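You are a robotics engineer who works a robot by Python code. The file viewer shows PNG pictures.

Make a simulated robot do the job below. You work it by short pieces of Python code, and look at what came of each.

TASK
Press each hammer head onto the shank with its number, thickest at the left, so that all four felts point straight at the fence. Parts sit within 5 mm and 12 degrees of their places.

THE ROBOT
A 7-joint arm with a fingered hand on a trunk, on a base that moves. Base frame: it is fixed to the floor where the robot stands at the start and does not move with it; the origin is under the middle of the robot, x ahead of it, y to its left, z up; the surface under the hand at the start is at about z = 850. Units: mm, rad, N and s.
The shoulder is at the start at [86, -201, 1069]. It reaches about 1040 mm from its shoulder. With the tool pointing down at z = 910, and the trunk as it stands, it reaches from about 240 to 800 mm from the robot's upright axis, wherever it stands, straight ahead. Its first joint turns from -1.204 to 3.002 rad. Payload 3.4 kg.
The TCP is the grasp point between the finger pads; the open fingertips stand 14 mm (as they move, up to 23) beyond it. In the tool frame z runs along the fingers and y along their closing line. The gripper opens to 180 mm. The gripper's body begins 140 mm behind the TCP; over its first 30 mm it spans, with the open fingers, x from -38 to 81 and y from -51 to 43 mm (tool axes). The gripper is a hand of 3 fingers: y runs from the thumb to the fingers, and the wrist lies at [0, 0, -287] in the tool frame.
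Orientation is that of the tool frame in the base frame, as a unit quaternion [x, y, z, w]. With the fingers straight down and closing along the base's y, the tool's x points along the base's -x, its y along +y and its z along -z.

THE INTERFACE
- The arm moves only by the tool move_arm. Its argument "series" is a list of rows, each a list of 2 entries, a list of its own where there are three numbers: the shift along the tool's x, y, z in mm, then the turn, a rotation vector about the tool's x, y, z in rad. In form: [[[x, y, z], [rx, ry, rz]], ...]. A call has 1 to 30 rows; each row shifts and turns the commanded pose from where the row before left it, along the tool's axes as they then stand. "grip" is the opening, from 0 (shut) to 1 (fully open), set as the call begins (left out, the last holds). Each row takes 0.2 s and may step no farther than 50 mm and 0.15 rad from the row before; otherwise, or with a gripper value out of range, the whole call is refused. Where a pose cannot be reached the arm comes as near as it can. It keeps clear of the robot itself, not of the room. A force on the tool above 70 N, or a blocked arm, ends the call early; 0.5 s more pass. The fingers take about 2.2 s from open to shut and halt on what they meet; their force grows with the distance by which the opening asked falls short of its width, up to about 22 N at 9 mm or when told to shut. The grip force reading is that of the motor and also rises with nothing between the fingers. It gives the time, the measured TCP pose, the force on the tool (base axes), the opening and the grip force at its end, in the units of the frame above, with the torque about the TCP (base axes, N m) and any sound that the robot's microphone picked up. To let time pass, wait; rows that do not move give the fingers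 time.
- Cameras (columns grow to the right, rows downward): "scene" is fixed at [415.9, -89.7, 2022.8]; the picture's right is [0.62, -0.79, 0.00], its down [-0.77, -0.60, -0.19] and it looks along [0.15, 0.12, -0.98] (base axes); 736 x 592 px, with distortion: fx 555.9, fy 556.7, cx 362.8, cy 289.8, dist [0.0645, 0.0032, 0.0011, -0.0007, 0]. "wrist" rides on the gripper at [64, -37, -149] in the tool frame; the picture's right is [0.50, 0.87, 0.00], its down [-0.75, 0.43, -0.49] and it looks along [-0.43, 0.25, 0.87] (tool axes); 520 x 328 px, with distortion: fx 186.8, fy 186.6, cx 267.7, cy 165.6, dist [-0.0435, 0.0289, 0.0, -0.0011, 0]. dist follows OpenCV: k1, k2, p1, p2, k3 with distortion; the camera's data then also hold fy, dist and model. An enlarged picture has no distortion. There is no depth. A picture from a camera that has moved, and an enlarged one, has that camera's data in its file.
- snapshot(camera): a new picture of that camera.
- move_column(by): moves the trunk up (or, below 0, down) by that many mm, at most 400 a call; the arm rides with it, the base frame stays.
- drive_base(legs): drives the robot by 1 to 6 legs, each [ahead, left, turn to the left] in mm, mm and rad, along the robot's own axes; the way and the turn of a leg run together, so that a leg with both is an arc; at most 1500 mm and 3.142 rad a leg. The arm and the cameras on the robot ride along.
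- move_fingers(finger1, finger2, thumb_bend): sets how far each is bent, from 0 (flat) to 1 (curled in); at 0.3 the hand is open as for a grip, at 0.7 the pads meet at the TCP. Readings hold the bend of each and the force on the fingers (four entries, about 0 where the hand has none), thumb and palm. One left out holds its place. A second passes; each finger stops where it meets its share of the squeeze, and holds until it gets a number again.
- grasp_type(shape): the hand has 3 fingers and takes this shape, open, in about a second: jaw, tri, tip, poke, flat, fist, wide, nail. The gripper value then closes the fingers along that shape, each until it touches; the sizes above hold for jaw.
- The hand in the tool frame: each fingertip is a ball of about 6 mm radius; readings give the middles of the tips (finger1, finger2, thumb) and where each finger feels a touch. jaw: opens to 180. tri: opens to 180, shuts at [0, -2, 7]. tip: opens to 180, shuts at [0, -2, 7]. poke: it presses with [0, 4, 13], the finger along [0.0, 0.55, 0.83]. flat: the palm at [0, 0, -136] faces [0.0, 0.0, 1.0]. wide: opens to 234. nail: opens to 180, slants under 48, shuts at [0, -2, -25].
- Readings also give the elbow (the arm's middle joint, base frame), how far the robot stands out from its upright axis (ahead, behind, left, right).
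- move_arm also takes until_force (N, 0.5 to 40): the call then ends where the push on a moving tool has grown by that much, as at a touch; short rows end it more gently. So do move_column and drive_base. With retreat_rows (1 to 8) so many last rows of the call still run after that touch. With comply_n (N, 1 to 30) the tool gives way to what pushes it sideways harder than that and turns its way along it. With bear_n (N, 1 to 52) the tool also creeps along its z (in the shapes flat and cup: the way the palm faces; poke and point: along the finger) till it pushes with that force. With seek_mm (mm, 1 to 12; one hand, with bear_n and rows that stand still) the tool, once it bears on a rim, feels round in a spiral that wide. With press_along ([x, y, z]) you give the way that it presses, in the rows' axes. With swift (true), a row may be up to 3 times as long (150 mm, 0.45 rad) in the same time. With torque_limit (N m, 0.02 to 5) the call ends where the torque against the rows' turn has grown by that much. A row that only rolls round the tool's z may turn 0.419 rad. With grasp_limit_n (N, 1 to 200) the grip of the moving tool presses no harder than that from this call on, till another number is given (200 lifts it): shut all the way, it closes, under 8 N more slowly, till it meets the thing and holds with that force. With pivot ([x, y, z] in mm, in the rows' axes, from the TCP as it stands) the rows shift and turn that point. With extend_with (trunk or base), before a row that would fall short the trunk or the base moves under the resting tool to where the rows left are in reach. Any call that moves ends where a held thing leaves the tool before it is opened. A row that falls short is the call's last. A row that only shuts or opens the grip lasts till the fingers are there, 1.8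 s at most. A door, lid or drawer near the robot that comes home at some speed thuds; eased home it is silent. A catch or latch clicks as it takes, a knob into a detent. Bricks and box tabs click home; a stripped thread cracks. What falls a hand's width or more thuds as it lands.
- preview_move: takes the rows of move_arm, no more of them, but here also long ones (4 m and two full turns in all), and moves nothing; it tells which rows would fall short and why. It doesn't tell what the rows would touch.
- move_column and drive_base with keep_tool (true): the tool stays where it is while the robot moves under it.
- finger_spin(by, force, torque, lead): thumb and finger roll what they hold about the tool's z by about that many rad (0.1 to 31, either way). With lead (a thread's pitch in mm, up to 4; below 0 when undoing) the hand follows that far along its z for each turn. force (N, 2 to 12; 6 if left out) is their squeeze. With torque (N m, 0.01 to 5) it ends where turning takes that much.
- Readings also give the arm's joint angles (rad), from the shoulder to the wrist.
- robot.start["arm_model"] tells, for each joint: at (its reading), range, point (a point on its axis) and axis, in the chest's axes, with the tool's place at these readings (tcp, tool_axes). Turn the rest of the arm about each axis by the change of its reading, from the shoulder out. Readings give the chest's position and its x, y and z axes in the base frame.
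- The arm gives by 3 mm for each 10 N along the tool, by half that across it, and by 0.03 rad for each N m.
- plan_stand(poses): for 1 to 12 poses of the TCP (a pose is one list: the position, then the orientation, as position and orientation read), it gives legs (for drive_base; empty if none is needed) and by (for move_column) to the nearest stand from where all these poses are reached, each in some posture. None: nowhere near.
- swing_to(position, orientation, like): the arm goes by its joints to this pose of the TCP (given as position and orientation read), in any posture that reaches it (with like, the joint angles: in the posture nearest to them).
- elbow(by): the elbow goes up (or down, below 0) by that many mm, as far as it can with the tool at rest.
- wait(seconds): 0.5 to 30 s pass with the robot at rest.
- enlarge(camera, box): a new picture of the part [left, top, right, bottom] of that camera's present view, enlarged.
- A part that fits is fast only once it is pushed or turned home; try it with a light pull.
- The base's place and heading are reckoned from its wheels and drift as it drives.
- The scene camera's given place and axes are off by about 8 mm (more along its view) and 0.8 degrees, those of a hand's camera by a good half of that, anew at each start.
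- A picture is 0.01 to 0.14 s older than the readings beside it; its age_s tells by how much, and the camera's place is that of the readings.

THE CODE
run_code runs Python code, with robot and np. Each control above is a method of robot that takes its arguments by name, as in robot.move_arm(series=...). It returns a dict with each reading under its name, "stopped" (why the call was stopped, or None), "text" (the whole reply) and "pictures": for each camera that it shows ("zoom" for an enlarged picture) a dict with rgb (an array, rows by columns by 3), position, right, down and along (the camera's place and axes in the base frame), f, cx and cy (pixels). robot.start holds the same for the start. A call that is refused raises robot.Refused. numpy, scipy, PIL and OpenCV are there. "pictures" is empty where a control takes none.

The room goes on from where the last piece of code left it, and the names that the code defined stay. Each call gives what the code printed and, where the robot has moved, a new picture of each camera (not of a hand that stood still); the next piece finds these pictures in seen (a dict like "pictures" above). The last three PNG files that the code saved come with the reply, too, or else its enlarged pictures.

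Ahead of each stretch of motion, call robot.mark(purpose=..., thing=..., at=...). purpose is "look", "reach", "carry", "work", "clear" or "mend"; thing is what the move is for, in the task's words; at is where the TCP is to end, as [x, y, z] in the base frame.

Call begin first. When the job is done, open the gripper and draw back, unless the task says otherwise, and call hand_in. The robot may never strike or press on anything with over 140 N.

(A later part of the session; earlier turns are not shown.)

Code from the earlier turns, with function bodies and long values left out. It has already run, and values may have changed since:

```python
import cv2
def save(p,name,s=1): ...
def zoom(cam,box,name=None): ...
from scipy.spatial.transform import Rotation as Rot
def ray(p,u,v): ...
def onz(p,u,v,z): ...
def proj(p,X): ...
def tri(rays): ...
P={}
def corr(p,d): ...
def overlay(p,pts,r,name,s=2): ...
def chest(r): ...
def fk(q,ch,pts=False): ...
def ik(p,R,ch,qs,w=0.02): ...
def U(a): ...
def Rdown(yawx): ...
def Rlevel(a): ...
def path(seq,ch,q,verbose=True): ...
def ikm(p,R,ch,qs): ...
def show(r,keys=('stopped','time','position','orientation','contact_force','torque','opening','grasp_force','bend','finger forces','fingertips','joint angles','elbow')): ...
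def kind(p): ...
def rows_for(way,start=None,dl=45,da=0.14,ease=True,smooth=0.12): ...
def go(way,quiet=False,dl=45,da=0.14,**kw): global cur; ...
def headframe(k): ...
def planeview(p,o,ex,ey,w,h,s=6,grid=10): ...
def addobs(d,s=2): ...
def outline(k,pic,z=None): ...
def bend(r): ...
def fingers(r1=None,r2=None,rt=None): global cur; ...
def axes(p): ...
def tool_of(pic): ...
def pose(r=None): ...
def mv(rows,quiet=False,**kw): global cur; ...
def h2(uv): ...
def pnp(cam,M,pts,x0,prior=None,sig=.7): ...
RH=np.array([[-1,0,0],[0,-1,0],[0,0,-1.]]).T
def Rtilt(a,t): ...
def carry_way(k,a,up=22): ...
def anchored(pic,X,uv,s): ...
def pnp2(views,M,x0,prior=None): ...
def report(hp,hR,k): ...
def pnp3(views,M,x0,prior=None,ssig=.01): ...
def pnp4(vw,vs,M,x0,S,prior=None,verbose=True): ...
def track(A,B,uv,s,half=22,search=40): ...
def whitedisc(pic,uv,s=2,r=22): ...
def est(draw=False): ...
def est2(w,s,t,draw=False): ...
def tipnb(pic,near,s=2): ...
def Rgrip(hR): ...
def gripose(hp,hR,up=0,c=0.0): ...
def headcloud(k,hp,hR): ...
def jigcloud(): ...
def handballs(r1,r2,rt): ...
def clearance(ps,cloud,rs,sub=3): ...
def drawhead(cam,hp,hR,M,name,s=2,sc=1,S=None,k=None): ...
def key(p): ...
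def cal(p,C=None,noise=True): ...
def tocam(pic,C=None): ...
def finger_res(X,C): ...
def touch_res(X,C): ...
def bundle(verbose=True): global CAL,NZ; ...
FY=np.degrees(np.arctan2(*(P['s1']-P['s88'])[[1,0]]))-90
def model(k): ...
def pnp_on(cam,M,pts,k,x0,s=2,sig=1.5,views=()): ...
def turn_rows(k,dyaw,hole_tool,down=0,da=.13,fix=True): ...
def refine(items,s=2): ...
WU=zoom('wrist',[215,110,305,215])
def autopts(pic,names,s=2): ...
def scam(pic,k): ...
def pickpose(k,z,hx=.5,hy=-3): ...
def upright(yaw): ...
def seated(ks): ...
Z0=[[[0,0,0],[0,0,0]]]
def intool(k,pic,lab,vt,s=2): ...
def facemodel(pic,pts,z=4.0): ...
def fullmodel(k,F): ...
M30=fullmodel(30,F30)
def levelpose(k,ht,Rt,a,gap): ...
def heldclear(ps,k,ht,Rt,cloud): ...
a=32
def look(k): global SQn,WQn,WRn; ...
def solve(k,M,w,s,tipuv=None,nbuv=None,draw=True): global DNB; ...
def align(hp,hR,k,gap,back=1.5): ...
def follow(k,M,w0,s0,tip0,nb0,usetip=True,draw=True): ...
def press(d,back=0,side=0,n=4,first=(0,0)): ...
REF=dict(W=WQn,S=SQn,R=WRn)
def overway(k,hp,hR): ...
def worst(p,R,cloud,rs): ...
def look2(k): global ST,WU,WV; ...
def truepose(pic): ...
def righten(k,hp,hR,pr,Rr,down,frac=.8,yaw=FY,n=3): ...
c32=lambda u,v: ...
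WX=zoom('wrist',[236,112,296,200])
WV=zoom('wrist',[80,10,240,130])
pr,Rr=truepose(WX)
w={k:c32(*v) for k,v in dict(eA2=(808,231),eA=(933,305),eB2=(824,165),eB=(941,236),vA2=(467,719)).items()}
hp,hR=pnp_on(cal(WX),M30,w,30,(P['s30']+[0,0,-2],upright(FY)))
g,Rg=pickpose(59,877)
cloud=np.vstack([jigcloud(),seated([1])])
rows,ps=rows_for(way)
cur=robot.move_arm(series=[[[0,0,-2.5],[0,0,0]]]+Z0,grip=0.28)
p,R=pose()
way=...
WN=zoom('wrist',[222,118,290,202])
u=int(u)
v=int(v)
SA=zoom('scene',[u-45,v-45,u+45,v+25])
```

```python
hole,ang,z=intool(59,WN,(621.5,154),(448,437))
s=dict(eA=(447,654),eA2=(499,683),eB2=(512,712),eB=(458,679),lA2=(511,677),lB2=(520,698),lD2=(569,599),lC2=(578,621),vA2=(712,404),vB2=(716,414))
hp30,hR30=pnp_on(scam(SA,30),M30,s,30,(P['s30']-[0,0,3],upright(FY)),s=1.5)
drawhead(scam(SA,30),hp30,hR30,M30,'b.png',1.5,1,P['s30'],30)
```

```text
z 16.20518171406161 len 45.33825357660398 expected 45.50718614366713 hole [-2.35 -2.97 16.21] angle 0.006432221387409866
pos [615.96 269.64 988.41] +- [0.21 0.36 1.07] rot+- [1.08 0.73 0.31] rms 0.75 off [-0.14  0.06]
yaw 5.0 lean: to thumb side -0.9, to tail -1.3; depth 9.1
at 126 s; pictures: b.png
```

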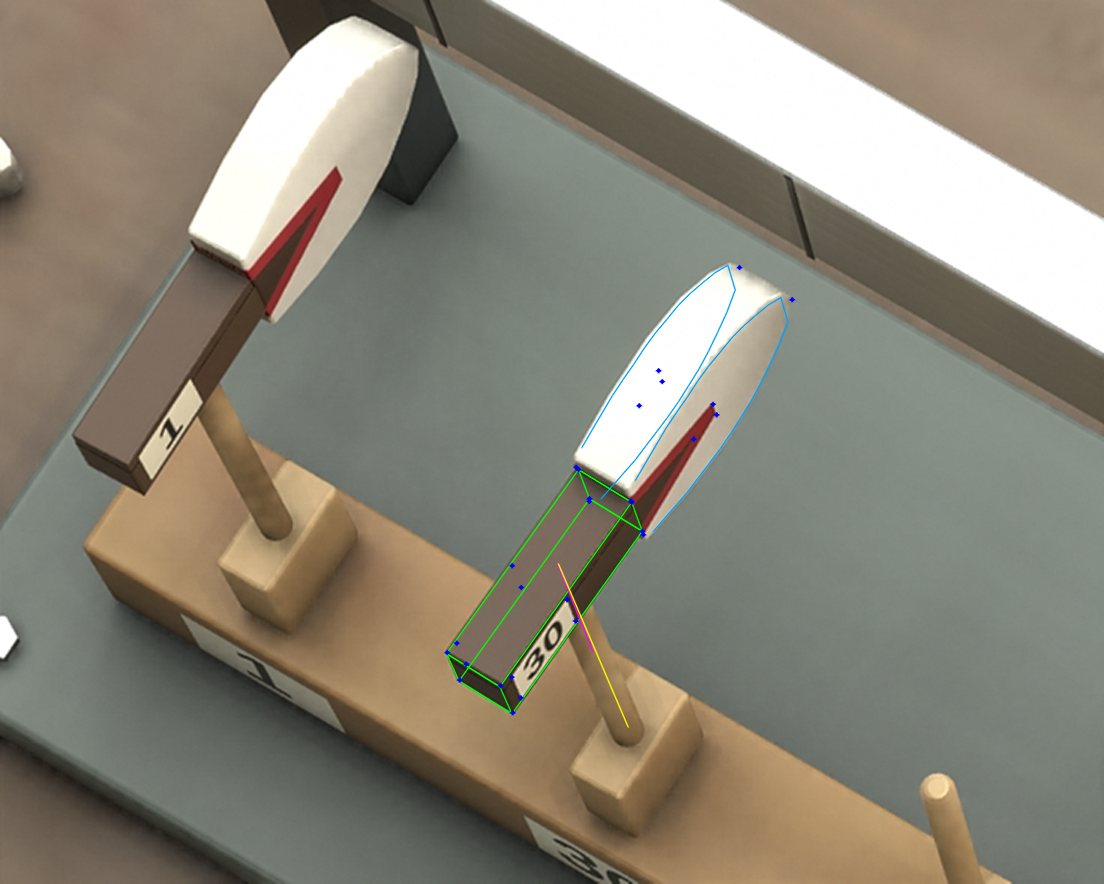

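```python
save(REF['W'],'a.png',2);save(REF['S'],'b.png',1.5);save(REF['R'],'c.png',2)
t=tocam(REF['W'])
for n,v in globals().copy().items():
    if isinstance(v,dict) and 'fingertips' in v and n!='cur': print(n,v.get('time'),v['fingertips'],v.get('finger forces'))
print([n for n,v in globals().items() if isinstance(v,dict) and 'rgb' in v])
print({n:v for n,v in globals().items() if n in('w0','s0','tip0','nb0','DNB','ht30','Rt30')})
```

```text
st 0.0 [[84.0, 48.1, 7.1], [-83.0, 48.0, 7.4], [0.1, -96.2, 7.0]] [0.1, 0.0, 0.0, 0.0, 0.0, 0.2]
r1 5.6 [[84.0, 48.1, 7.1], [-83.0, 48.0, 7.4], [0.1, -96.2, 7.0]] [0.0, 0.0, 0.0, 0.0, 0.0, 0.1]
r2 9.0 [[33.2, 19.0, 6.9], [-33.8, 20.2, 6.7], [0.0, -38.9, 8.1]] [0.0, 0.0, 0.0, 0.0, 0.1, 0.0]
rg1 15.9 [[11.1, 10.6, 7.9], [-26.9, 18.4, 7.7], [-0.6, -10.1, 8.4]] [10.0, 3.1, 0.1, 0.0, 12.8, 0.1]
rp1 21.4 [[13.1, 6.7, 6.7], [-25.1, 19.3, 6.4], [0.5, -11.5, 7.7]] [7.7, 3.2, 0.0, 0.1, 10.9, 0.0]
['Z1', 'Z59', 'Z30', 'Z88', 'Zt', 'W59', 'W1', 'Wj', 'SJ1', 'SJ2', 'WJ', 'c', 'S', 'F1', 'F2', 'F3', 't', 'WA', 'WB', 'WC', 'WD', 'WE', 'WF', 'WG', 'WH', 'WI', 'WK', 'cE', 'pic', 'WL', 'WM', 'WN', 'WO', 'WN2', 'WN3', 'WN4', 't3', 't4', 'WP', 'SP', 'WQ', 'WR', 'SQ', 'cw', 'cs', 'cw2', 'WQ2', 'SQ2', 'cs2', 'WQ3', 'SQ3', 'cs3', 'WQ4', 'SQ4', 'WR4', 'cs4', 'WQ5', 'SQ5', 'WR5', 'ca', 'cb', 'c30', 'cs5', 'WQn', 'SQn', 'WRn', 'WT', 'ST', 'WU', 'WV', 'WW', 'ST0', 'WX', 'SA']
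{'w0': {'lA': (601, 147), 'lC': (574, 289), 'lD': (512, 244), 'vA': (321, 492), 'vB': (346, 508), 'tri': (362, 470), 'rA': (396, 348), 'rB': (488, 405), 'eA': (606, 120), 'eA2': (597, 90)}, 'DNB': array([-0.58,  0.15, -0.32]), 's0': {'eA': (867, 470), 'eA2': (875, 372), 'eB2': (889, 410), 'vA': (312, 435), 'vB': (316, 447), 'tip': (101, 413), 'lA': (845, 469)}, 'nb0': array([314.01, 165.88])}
at 126 s; pictures: a.png, b.png, c.png
```

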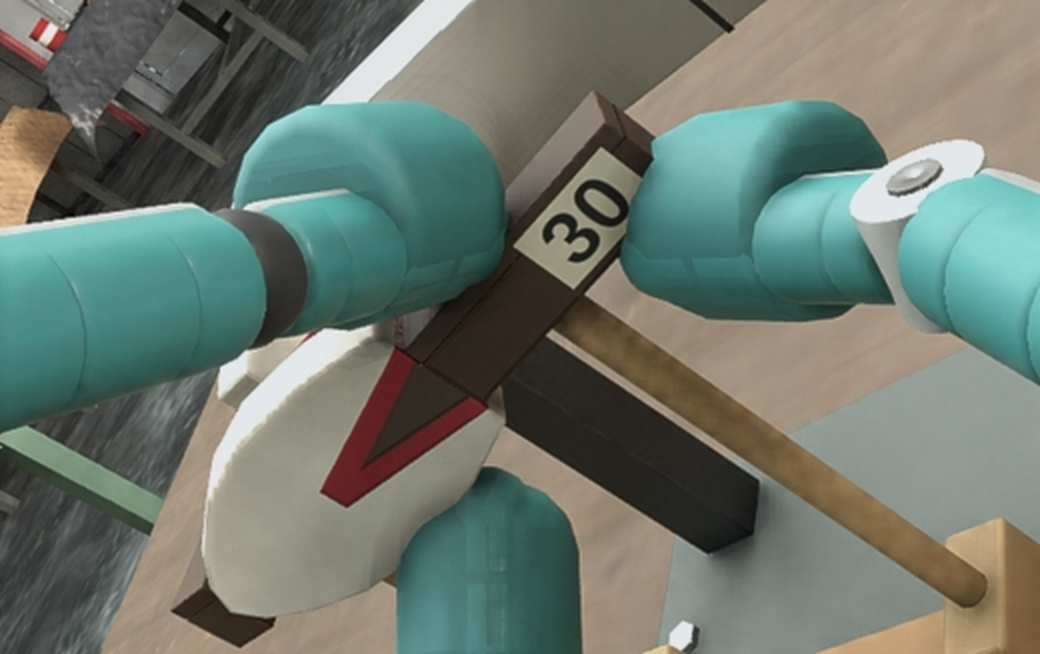

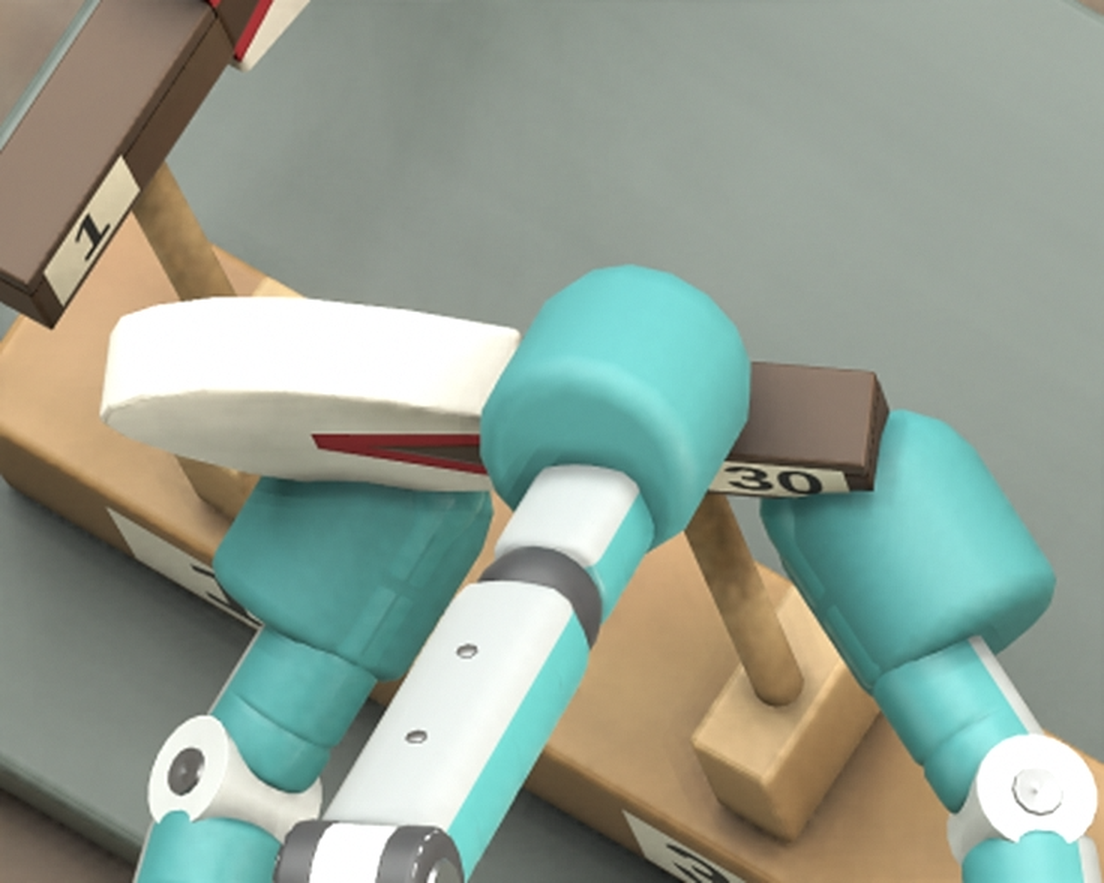

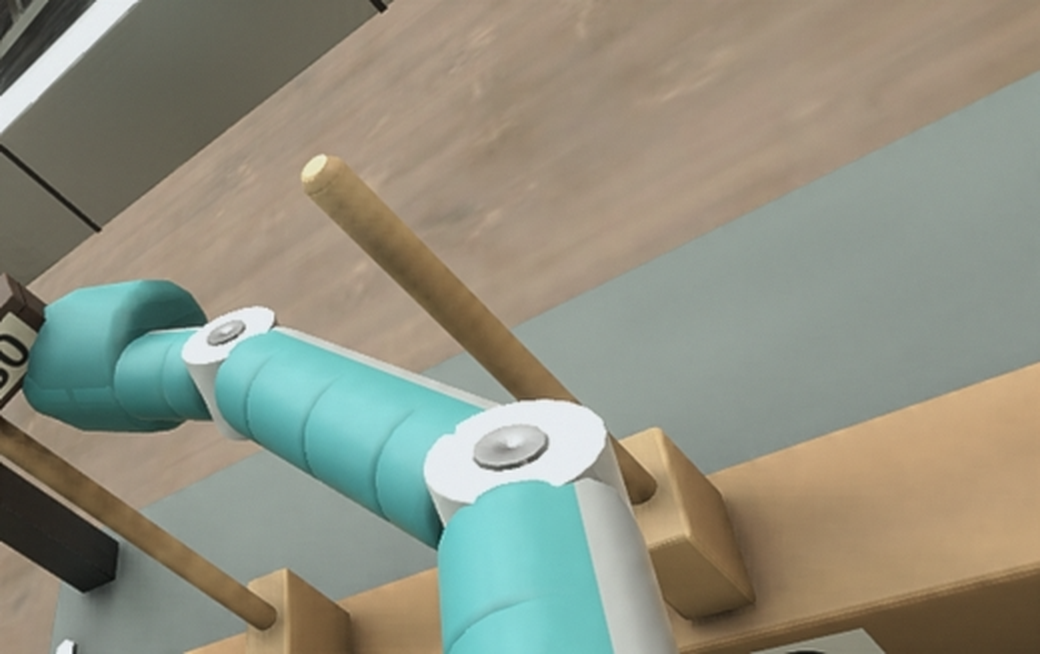

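```python
d=hole[:2]-[.7,-.8]
robot.mark(purpose='reach',thing='hammer head 59',at=[483,-142,864.5])
mv([(d[0]*.6,d[1]*.6,4),(d[0]*.4,d[1]*.4,4),(0,0,3),(0,0,2),(0,0,2),(0,0,2)],until_force=2.5)
WN=zoom('wrist',[222,118,290,202]);save(WN,'a.png',2)
```

```text
stopped stopped in row 6: the force on the tool changed by as much as was asked; the commanded pose now lies on the row's line, as far along as the tool got; time 127.7; position [482.8, -142.1, 864.7]; orientation [0.145, 0.989, 0.0, 0.001]; contact_force [-0.9, -0.3, -0.2]; torque [-0.04, -0.01, 0.0]; opening 65.1; grasp_force 0.0; bend [0.56, 0.56, 0.55]; finger forces [0.0, 0.0, 0.0, 0.0, 0.0, 0.1]; fingertips [[34.2, 20.9, 6.9], [-32.9, 18.7, 7.0], [-0.6, -37.8, 6.6]]; joint angles [1.36, 1.391, -1.428, 1.527, -1.618, 1.452, 1.998]; elbow [135.4, -213.1, 1198.3]; 
pic pose [ 482.25 -142.81  863.64]
at 128 s; pictures: scene, wrist, a.png
```

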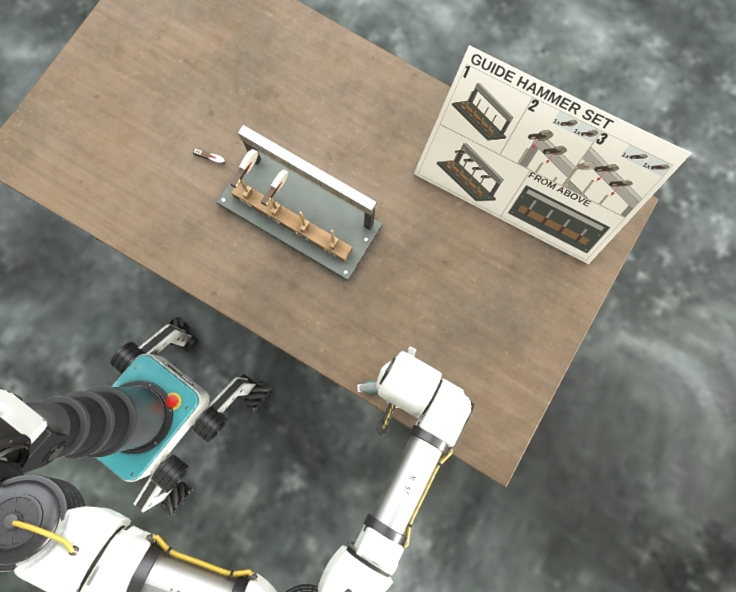

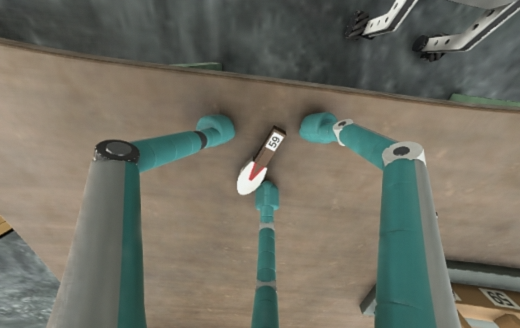

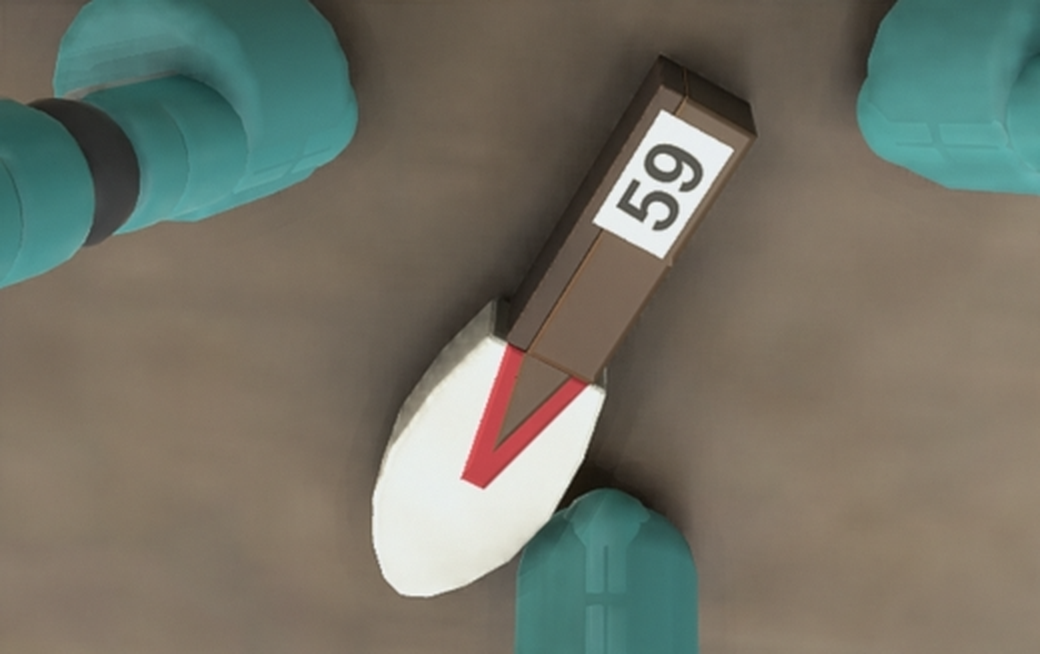

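```python
pts=dict(lA=(662,109),lB=(733,150),lC=(663,260),lD=(593,221),vA=(462,478),vB=(484,489),tri=(495,451),rA=(507,344),rB=(588,385))
F=facemodel(WN,pts,z=3.9);M59=fullmodel(59,F);print({k:v.round(1).tolist() for k,v in F.items()})
WN59=WN
```

```text
len 45.35091475742295 hole in tool [0.84 0.35 3.9 ] angle 0.05229651546039816
{'lA': [-19.8, 4.6, 5.1], 'lB': [-19.6, -4.4, 5.1], 'lC': [-4.6, -4.6, 5.1], 'lD': [-4.8, 4.5, 5.1], 'vA': [33.1, 1.5, 5.1], 'vB': [33.2, -1.5, 5.1], 'tri': [27.6, -0.1, 5.1], 'rA': [13.7, 5.5, 5.1], 'rB': [13.8, -5.3, 5.1]}
at 128 s; pictures: none, as the robot has not moved
```

```python
fingers(30,None,15.5)
fingers(14.5,23,6.8)
print([l for l in cur['text'].splitlines() if 'touch' in l])
WN=zoom('wrist',[222,118,290,202]);save(WN,'a.png',2)
```

```text
r [31.62 37.84 17.7 ] z [6.6 7.  7.1]
stopped None; position [482.8, -142.3, 864.8]; contact_force [-0.2, -1.0, 0.3]; grasp_force 0.1; bend [0.59, 0.56, 0.65]; finger forces [0.0, 0.1, 0.1, 0.0, 0.1, 0.0]; fingertips [[27.1, 16.3, 6.6], [-32.9, 18.7, 7.0], [0.3, -17.7, 7.1]]; 
r [17.4  22.35  9.3 ] z [8.2 5.7 7.1]
stopped None; position [482.2, -143.6, 865.9]; contact_force [-0.3, -0.9, 2.0]; grasp_force 9.6; bend [0.65, 0.63, 0.68]; finger forces [8.2, 2.8, 0.0, 0.0, 8.6, 0.0]; fingertips [[12.1, 12.5, 8.2], [-19.4, 11.1, 5.7], [0.2, -9.3, 7.1]]; 
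['touch: [[13.1, 8.1, 9.9], [-20.4, 7.9, 8.1], [0.1, -5.5, 7.2]]']
at 130 s; pictures: scene, wrist, a.png
```

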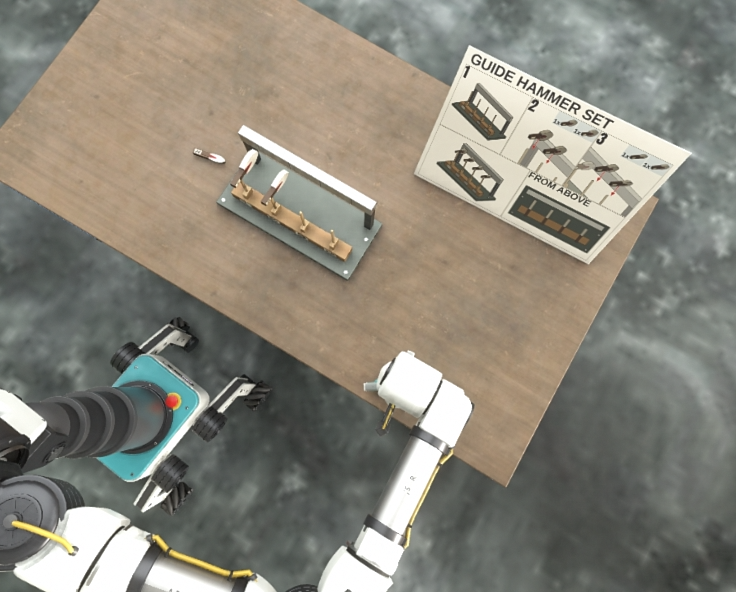

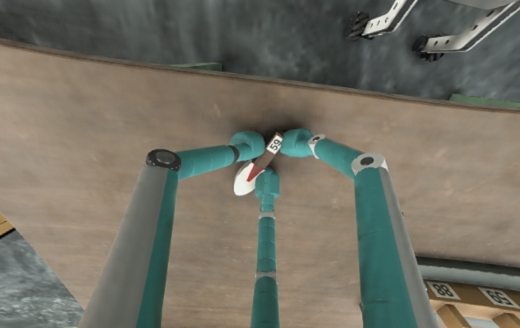

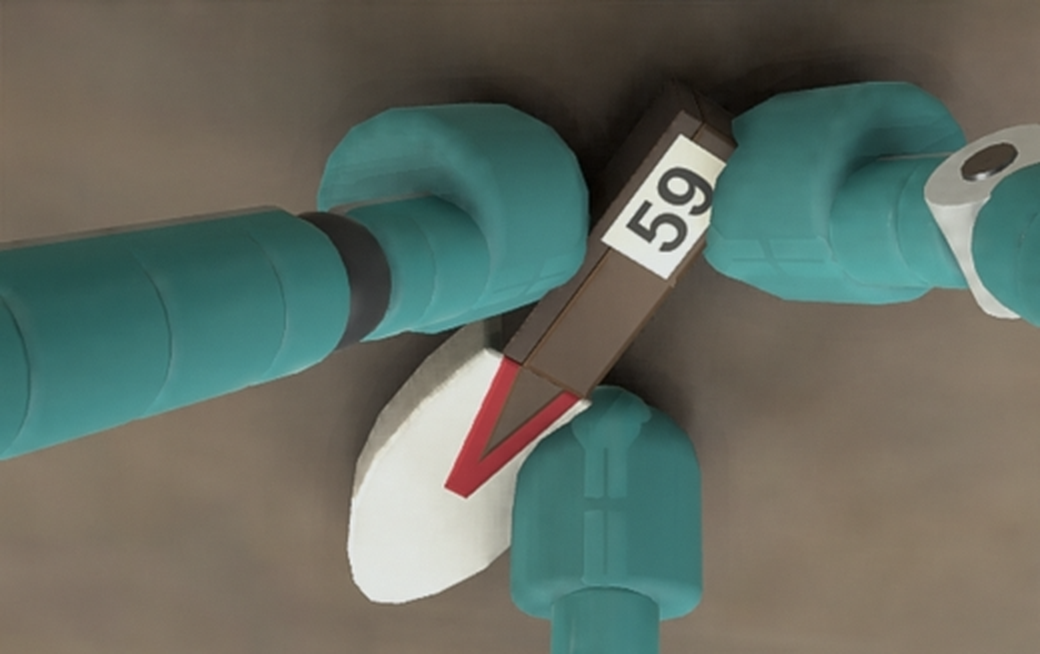

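```python
pts=dict(lA=(679,133),lC=(667,279),lD=(602,239),vA=(445,487),vB=(467,498),tri=(483,460),rA=(504,357),rB=(583,400))
ht,Rt=pnp(tocam(WN),M59,pts,(np.array([0,0,8.8]),RH),prior=lambda p,R:np.r_[(p[2]-9.3)/.7,Rot.from_matrix(R@RH.T).as_rotvec()[:2]/np.radians(2.5)])
pl,Rl=levelpose(59,ht,Rt,a=32,gap=12);print(pl,Rl.round(2))
p,R=pose();yw=np.degrees(np.arctan2(R[1,0],R[0,0]));print(p,yw)
way=[(p+[0,0,25],R),(np.array([500,-90,960.]),Rdown(200)),(np.array([545,30,1040.]),Rdown(262)),(np.array([580,130,1062.]),Rtilt(32,25)),(np.array([598,178,1050.]),Rtilt(32,70)),(pl+[0,0,14]-3*U(a),Rl),(pl,Rl)]
rows,ps=rows_for(way)
print(len(rows));print(robot.preview_move(series=rows[:30])['text'])
cloud=np.vstack([jigcloud(),seated([1,30])])
print(clearance(ps,cloud,(17,23,9)));print(heldclear(ps,59,ht,Rt,cloud))
```

```text
pos [-0.93  1.6   9.08] +- [0.32 0.22 0.64] rot deg [ 2.09 -1.87  4.89] +- [1.5  0.6  0.23] rms 0.68
[ 616.66  194.97 1011.63] [[ 0.5   0.01  0.87]
 [-0.86 -0.09  0.5 ]
 [ 0.09 -1.   -0.03]]
[ 480.48 -144.17  864.77] 163.1823971396548
27
every row is in reach
fingertips at the last pose, as now bent (base frame): [[630.0, 190.0, 1001.0], [613.0, 217.0, 999.0], [623.0, 202.0, 1021.0]]
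[266, 253, 235, 215, 197, 184, 174, 167, 155, 143, 133, 124, 116, 101, 87, 77, 73, 72, 67, 61, 55, 51, 48, 44, 34, 21, 13]
[298, 288, 270, 248, 225, 205, 184, 165, 146, 129, 114, 102, 94, 88, 84, 82, 78, 71, 66, 62, 59, 58, 57, 50, 41, 29, 12]
at 130 s; pictures: scene, wrist
```

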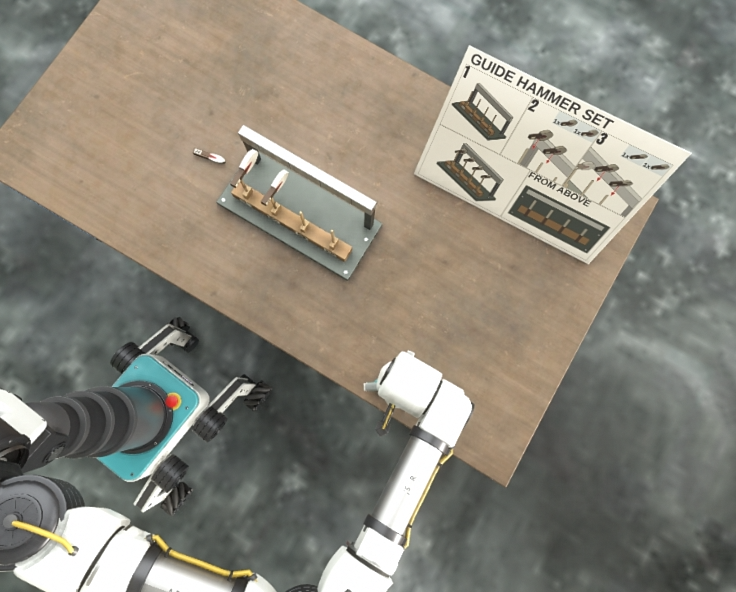

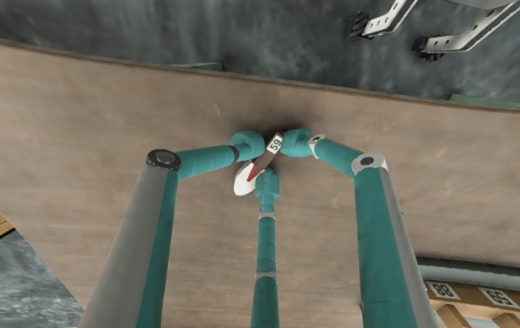

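```python
robot.mark(purpose='carry',thing='hammer head 59',at=pl.round().tolist())
go(way)
look(59)
```

```text
stopped None; time 136.3; position [617.9, 198.3, 1010.7]; orientation [0.64, -0.33, 0.373, -0.585]; contact_force [0.4, -0.5, 0.0]; torque [0.03, -0.02, -0.01]; opening 8.4; grasp_force 8.6; bend [0.65, 0.62, 0.69]; finger forces [5.7, 2.7, 0.0, 0.1, 8.2, 0.1]; fingertips [[10.6, 13.8, 7.8], [-21.0, 12.2, 6.2], [-0.5, -7.7, 7.2]]; joint angles [0.244, 1.112, -0.391, 2.155, -2.882, 0.225, 0.742]; elbow [99.9, -181.5, 1049.9]; 
rows 27 err [ 0.08  2.19 -1.6 ] [-0.3   0.09  0.11]
at 136 s; pictures: scene, wrist, a.png, b.png, c.png
```

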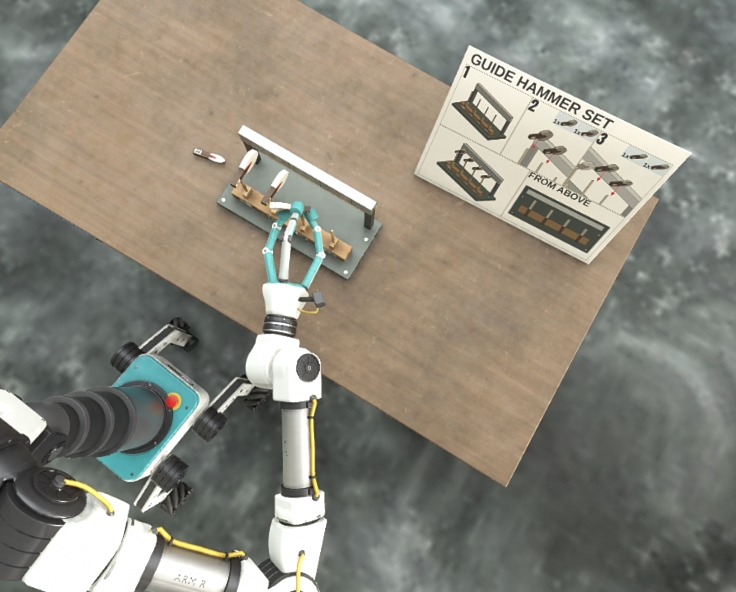

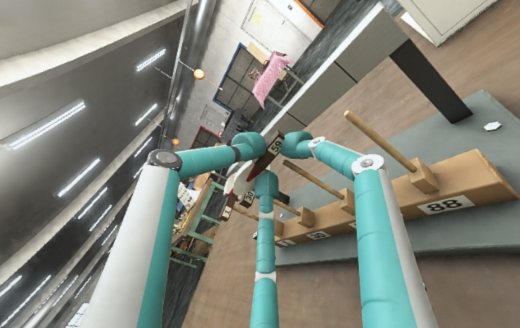

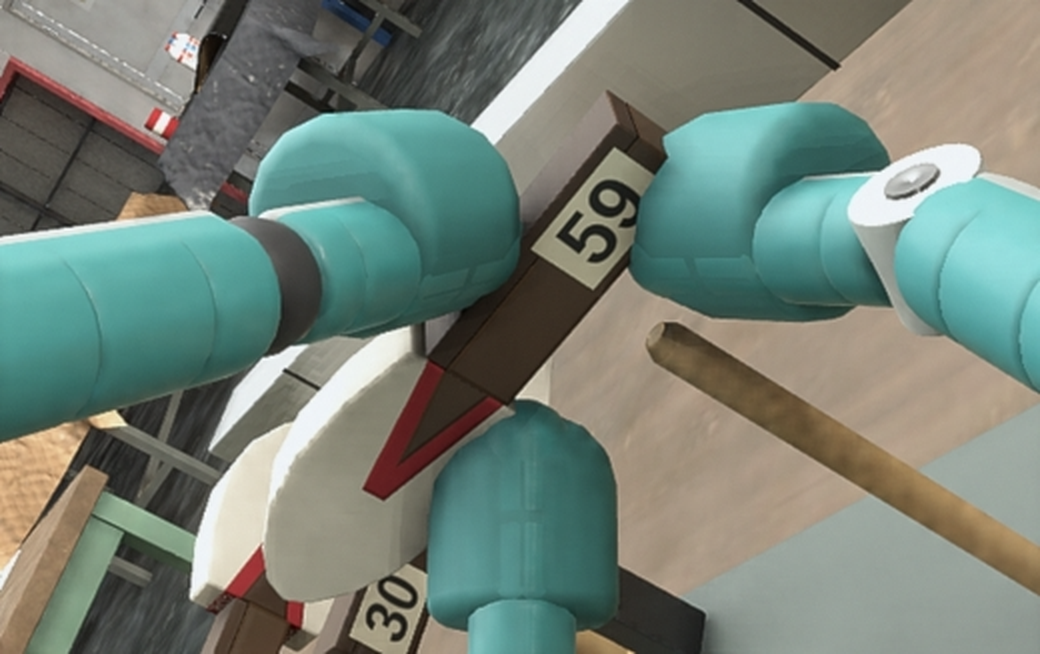

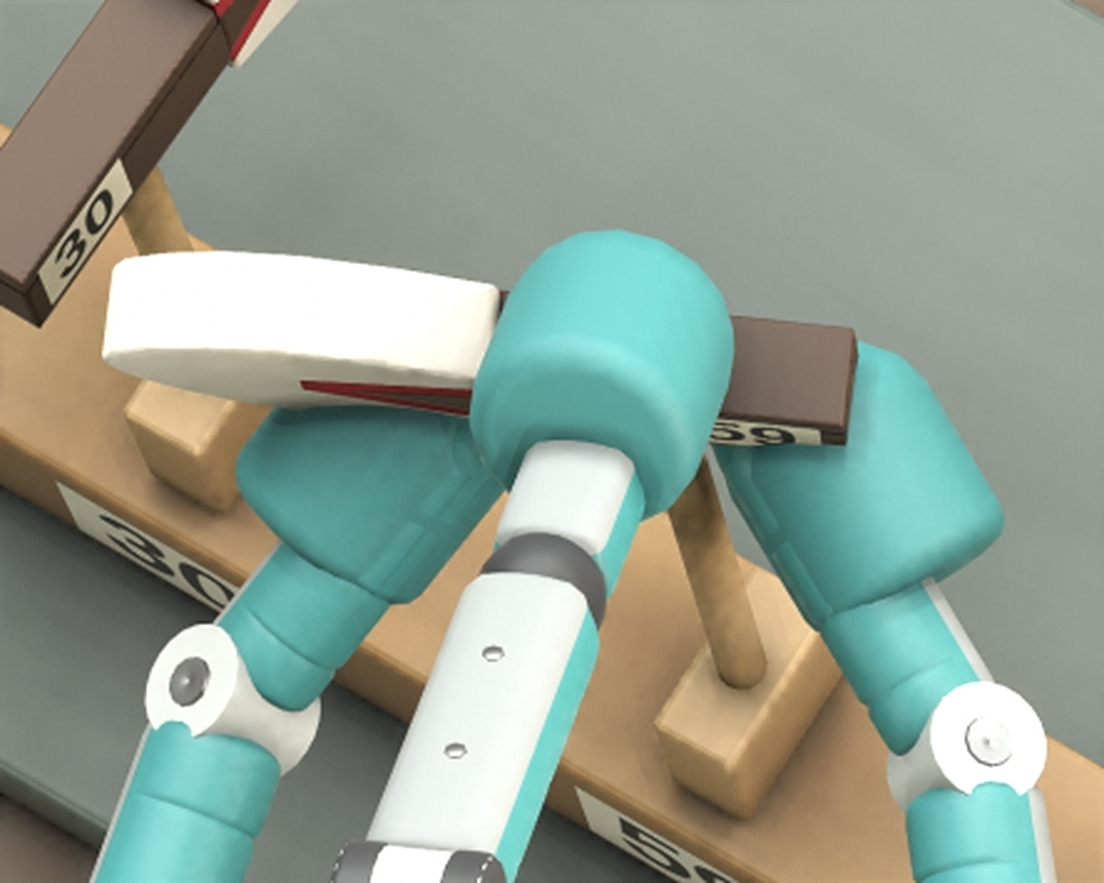

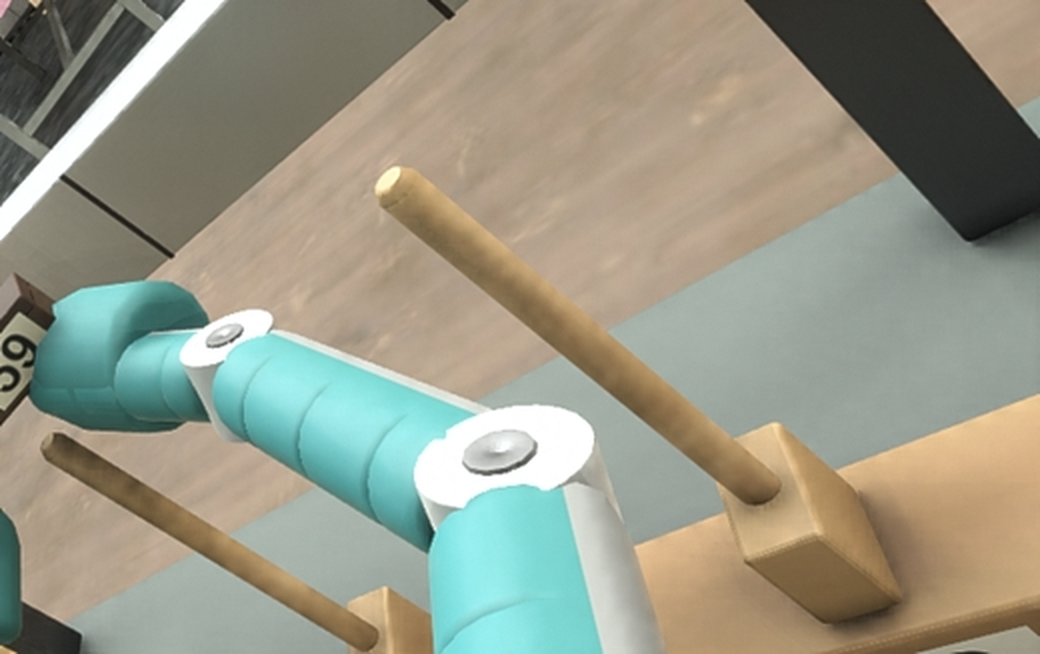

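```python
w0=dict(lA=(615,147),lC=(592,289),lD=(531,248),vA=(363,489),vB=(383,501),tri=(398,464),rA=(428,361),rB=(502,404),eA=(619,122),eA2=(609,91))
s0=dict(eA=(845,428),eA2=(854,328),eB=(847,443),vA=(302,381),vB=(303,390),tip=(103,353),lA=(820,429))
nb0,n=whitedisc(WRn,(388,180));print(nb0,n)
hp,hR=solve(59,M59,w0,s0,(655,336),nb0);REF=dict(W=WQn,S=SQn,R=WRn);print(DNB)
im=cv2.resize(WQn['rgb'][140:200,300:370].astype(np.uint8),None,fx=12,fy=12,interpolation=cv2.INTER_CUBIC);cv2.circle(im,(int(((655+.5)/2-300)*12),int(((336+.5)/2-140)*12)),4,(255,0,0),-1);save(im,'c.png')
```

```text
[388.02 178.47] 269
anchor shift [0.31 0.03 0.54]
anchor shift [0.21 0.12 0.47]
pos [ 624.18  203.23 1007.79] +- [0.14 0.17 0.21] rot +- [1.01 1.58 0.43] scale [ 0.1 -1.3] slide -0.4 rms 1.36
[('lA', [0.0, 0.7]), ('lC', [-0.1, 0.9]), ('lD', [-0.6, 1.7]), ('vA', [-0.9, 0.1]), ('vB', [-0.3, -0.5]), ('tri', [0.2, -0.2]), ('rA', [0.2, 0.7]), ('rB', [0.2, 0.8]), ('eA', [-0.0, 1.0]), ('eA2', [-2.8, -0.7]), ('eA', [0.4, -2.2]), ('eA2', [0.8, 0.3]), ('eB', [1.7, 3.8]), ('vA', [1.3, -0.8]), ('vB', [2.2, -1.7]), ('tip', [-0.3, 3.9]), ('lA', [1.3, -1.6])]
mouth: forward 2.21, to tail -2.82, above tip 10.18; lean forward -4.7, to tail 2.8; yaw 122.5
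[ 0.1  -0.09  0.07]
at 136 s; pictures: a.png, b.png, c.png
```

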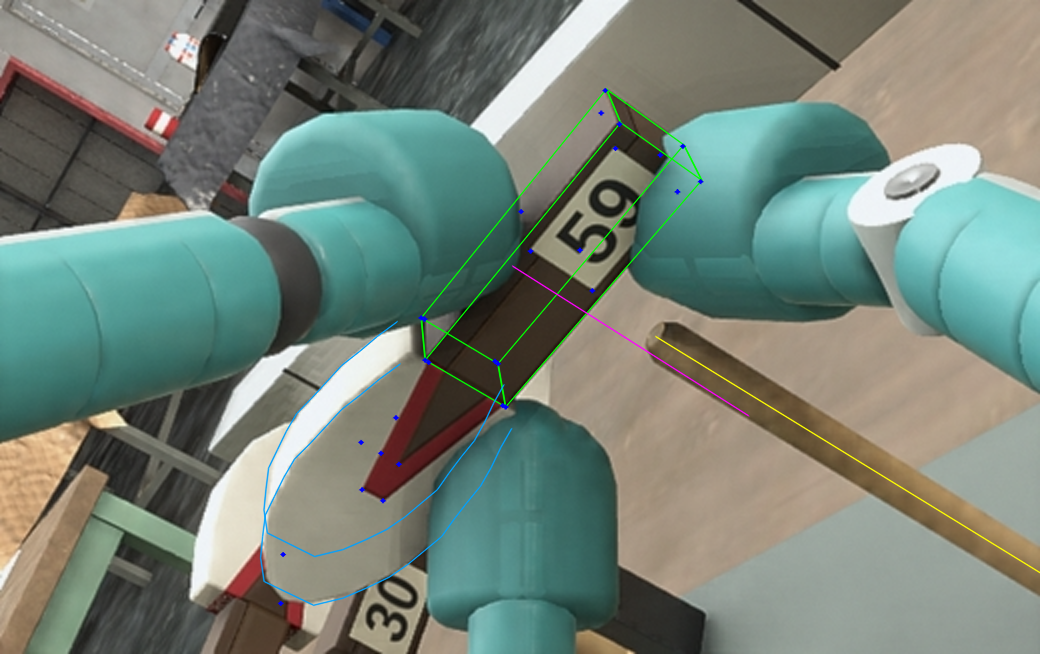

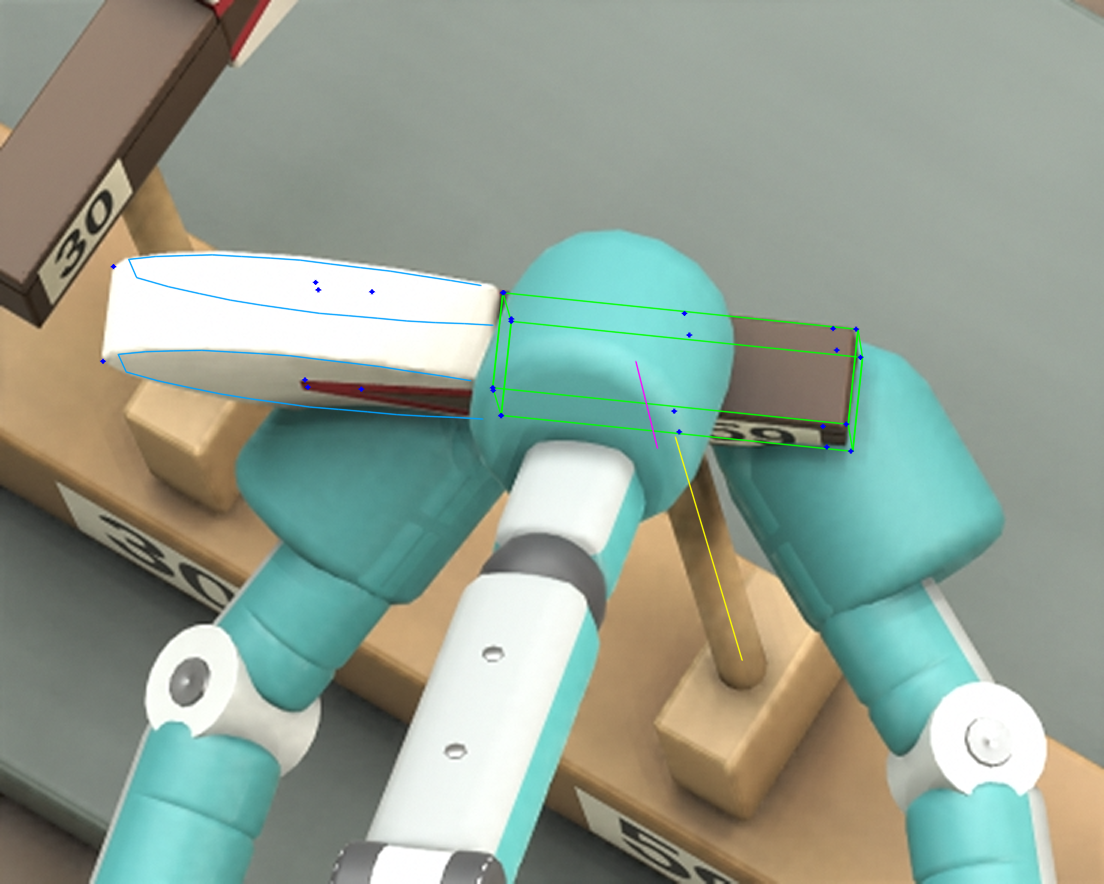

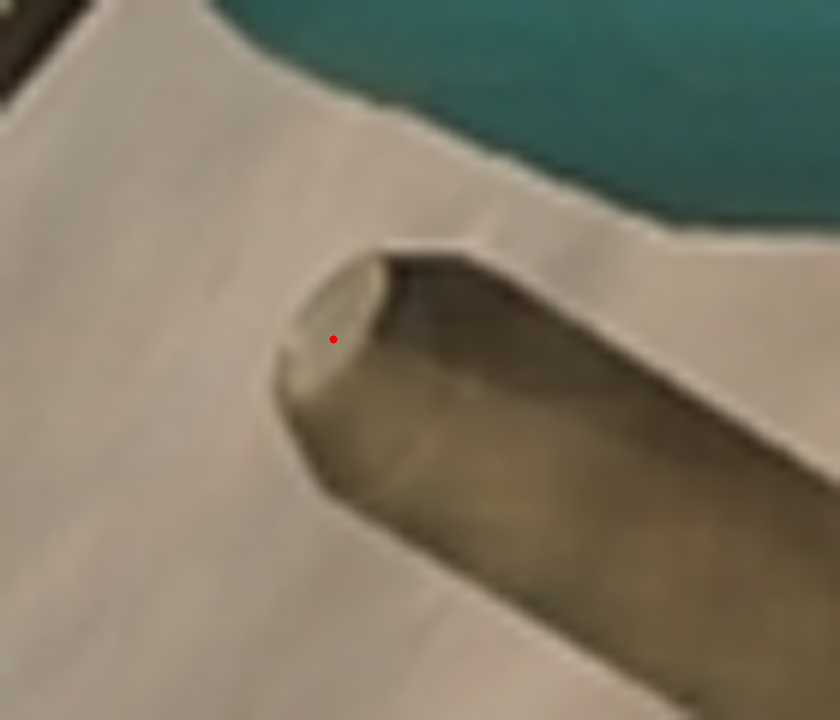

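```python
s0.pop('eB');s0.pop('tip')
hp,hR=solve(59,M59,w0,s0,(655,335.5),nb0,draw=False)
w=align(hp,hR,59,4.0);print(w[0]-pose()[0])
print(heldclear([w],59,pose()[1].T@(hp-pose()[0]),pose()[1].T@hR,seated([30])),clearance([w],seated([30]),(17,23,9)))
go([w],dl=4,da=.05)
look(59)
```

```text
anchor shift [0.27 0.05 0.51]
anchor shift [0.21 0.12 0.47]
pos [ 623.99  203.03 1007.71] +- [0.12 0.13 0.19] rot +- [0.88 1.3  0.34] scale [0.5 1.1] slide -1.1 rms 0.83
mouth: forward 1.68, to tail -2.74, above tip 10.09; lean forward -2.2, to tail 2.7; yaw 122.3
[-0.1  -2.82 -5.92]
[16] [31]
stopped None; time 137.5; position [616.9, 196.2, 1005.3]; orientation [0.648, -0.32, 0.383, -0.575]; contact_force [-0.1, -0.3, -0.3]; torque [0.02, 0.02, 0.0]; opening 8.4; grasp_force 8.1; bend [0.65, 0.62, 0.69]; finger forces [5.6, 2.8, 0.0, 0.0, 8.1, 0.0]; fingertips [[10.6, 13.8, 7.8], [-21.0, 12.2, 6.2], [-0.5, -7.7, 7.2]]; joint angles [0.222, 1.105, -0.374, 2.142, -2.843, 0.211, 0.651]; elbow [98.4, -180.2, 1045.0]; 
rows 2 err [0.77 0.19 0.5 ] [ 0.52 -0.08  0.19]
at 137 s; pictures: scene, wrist, a.png, b.png, c.png
```

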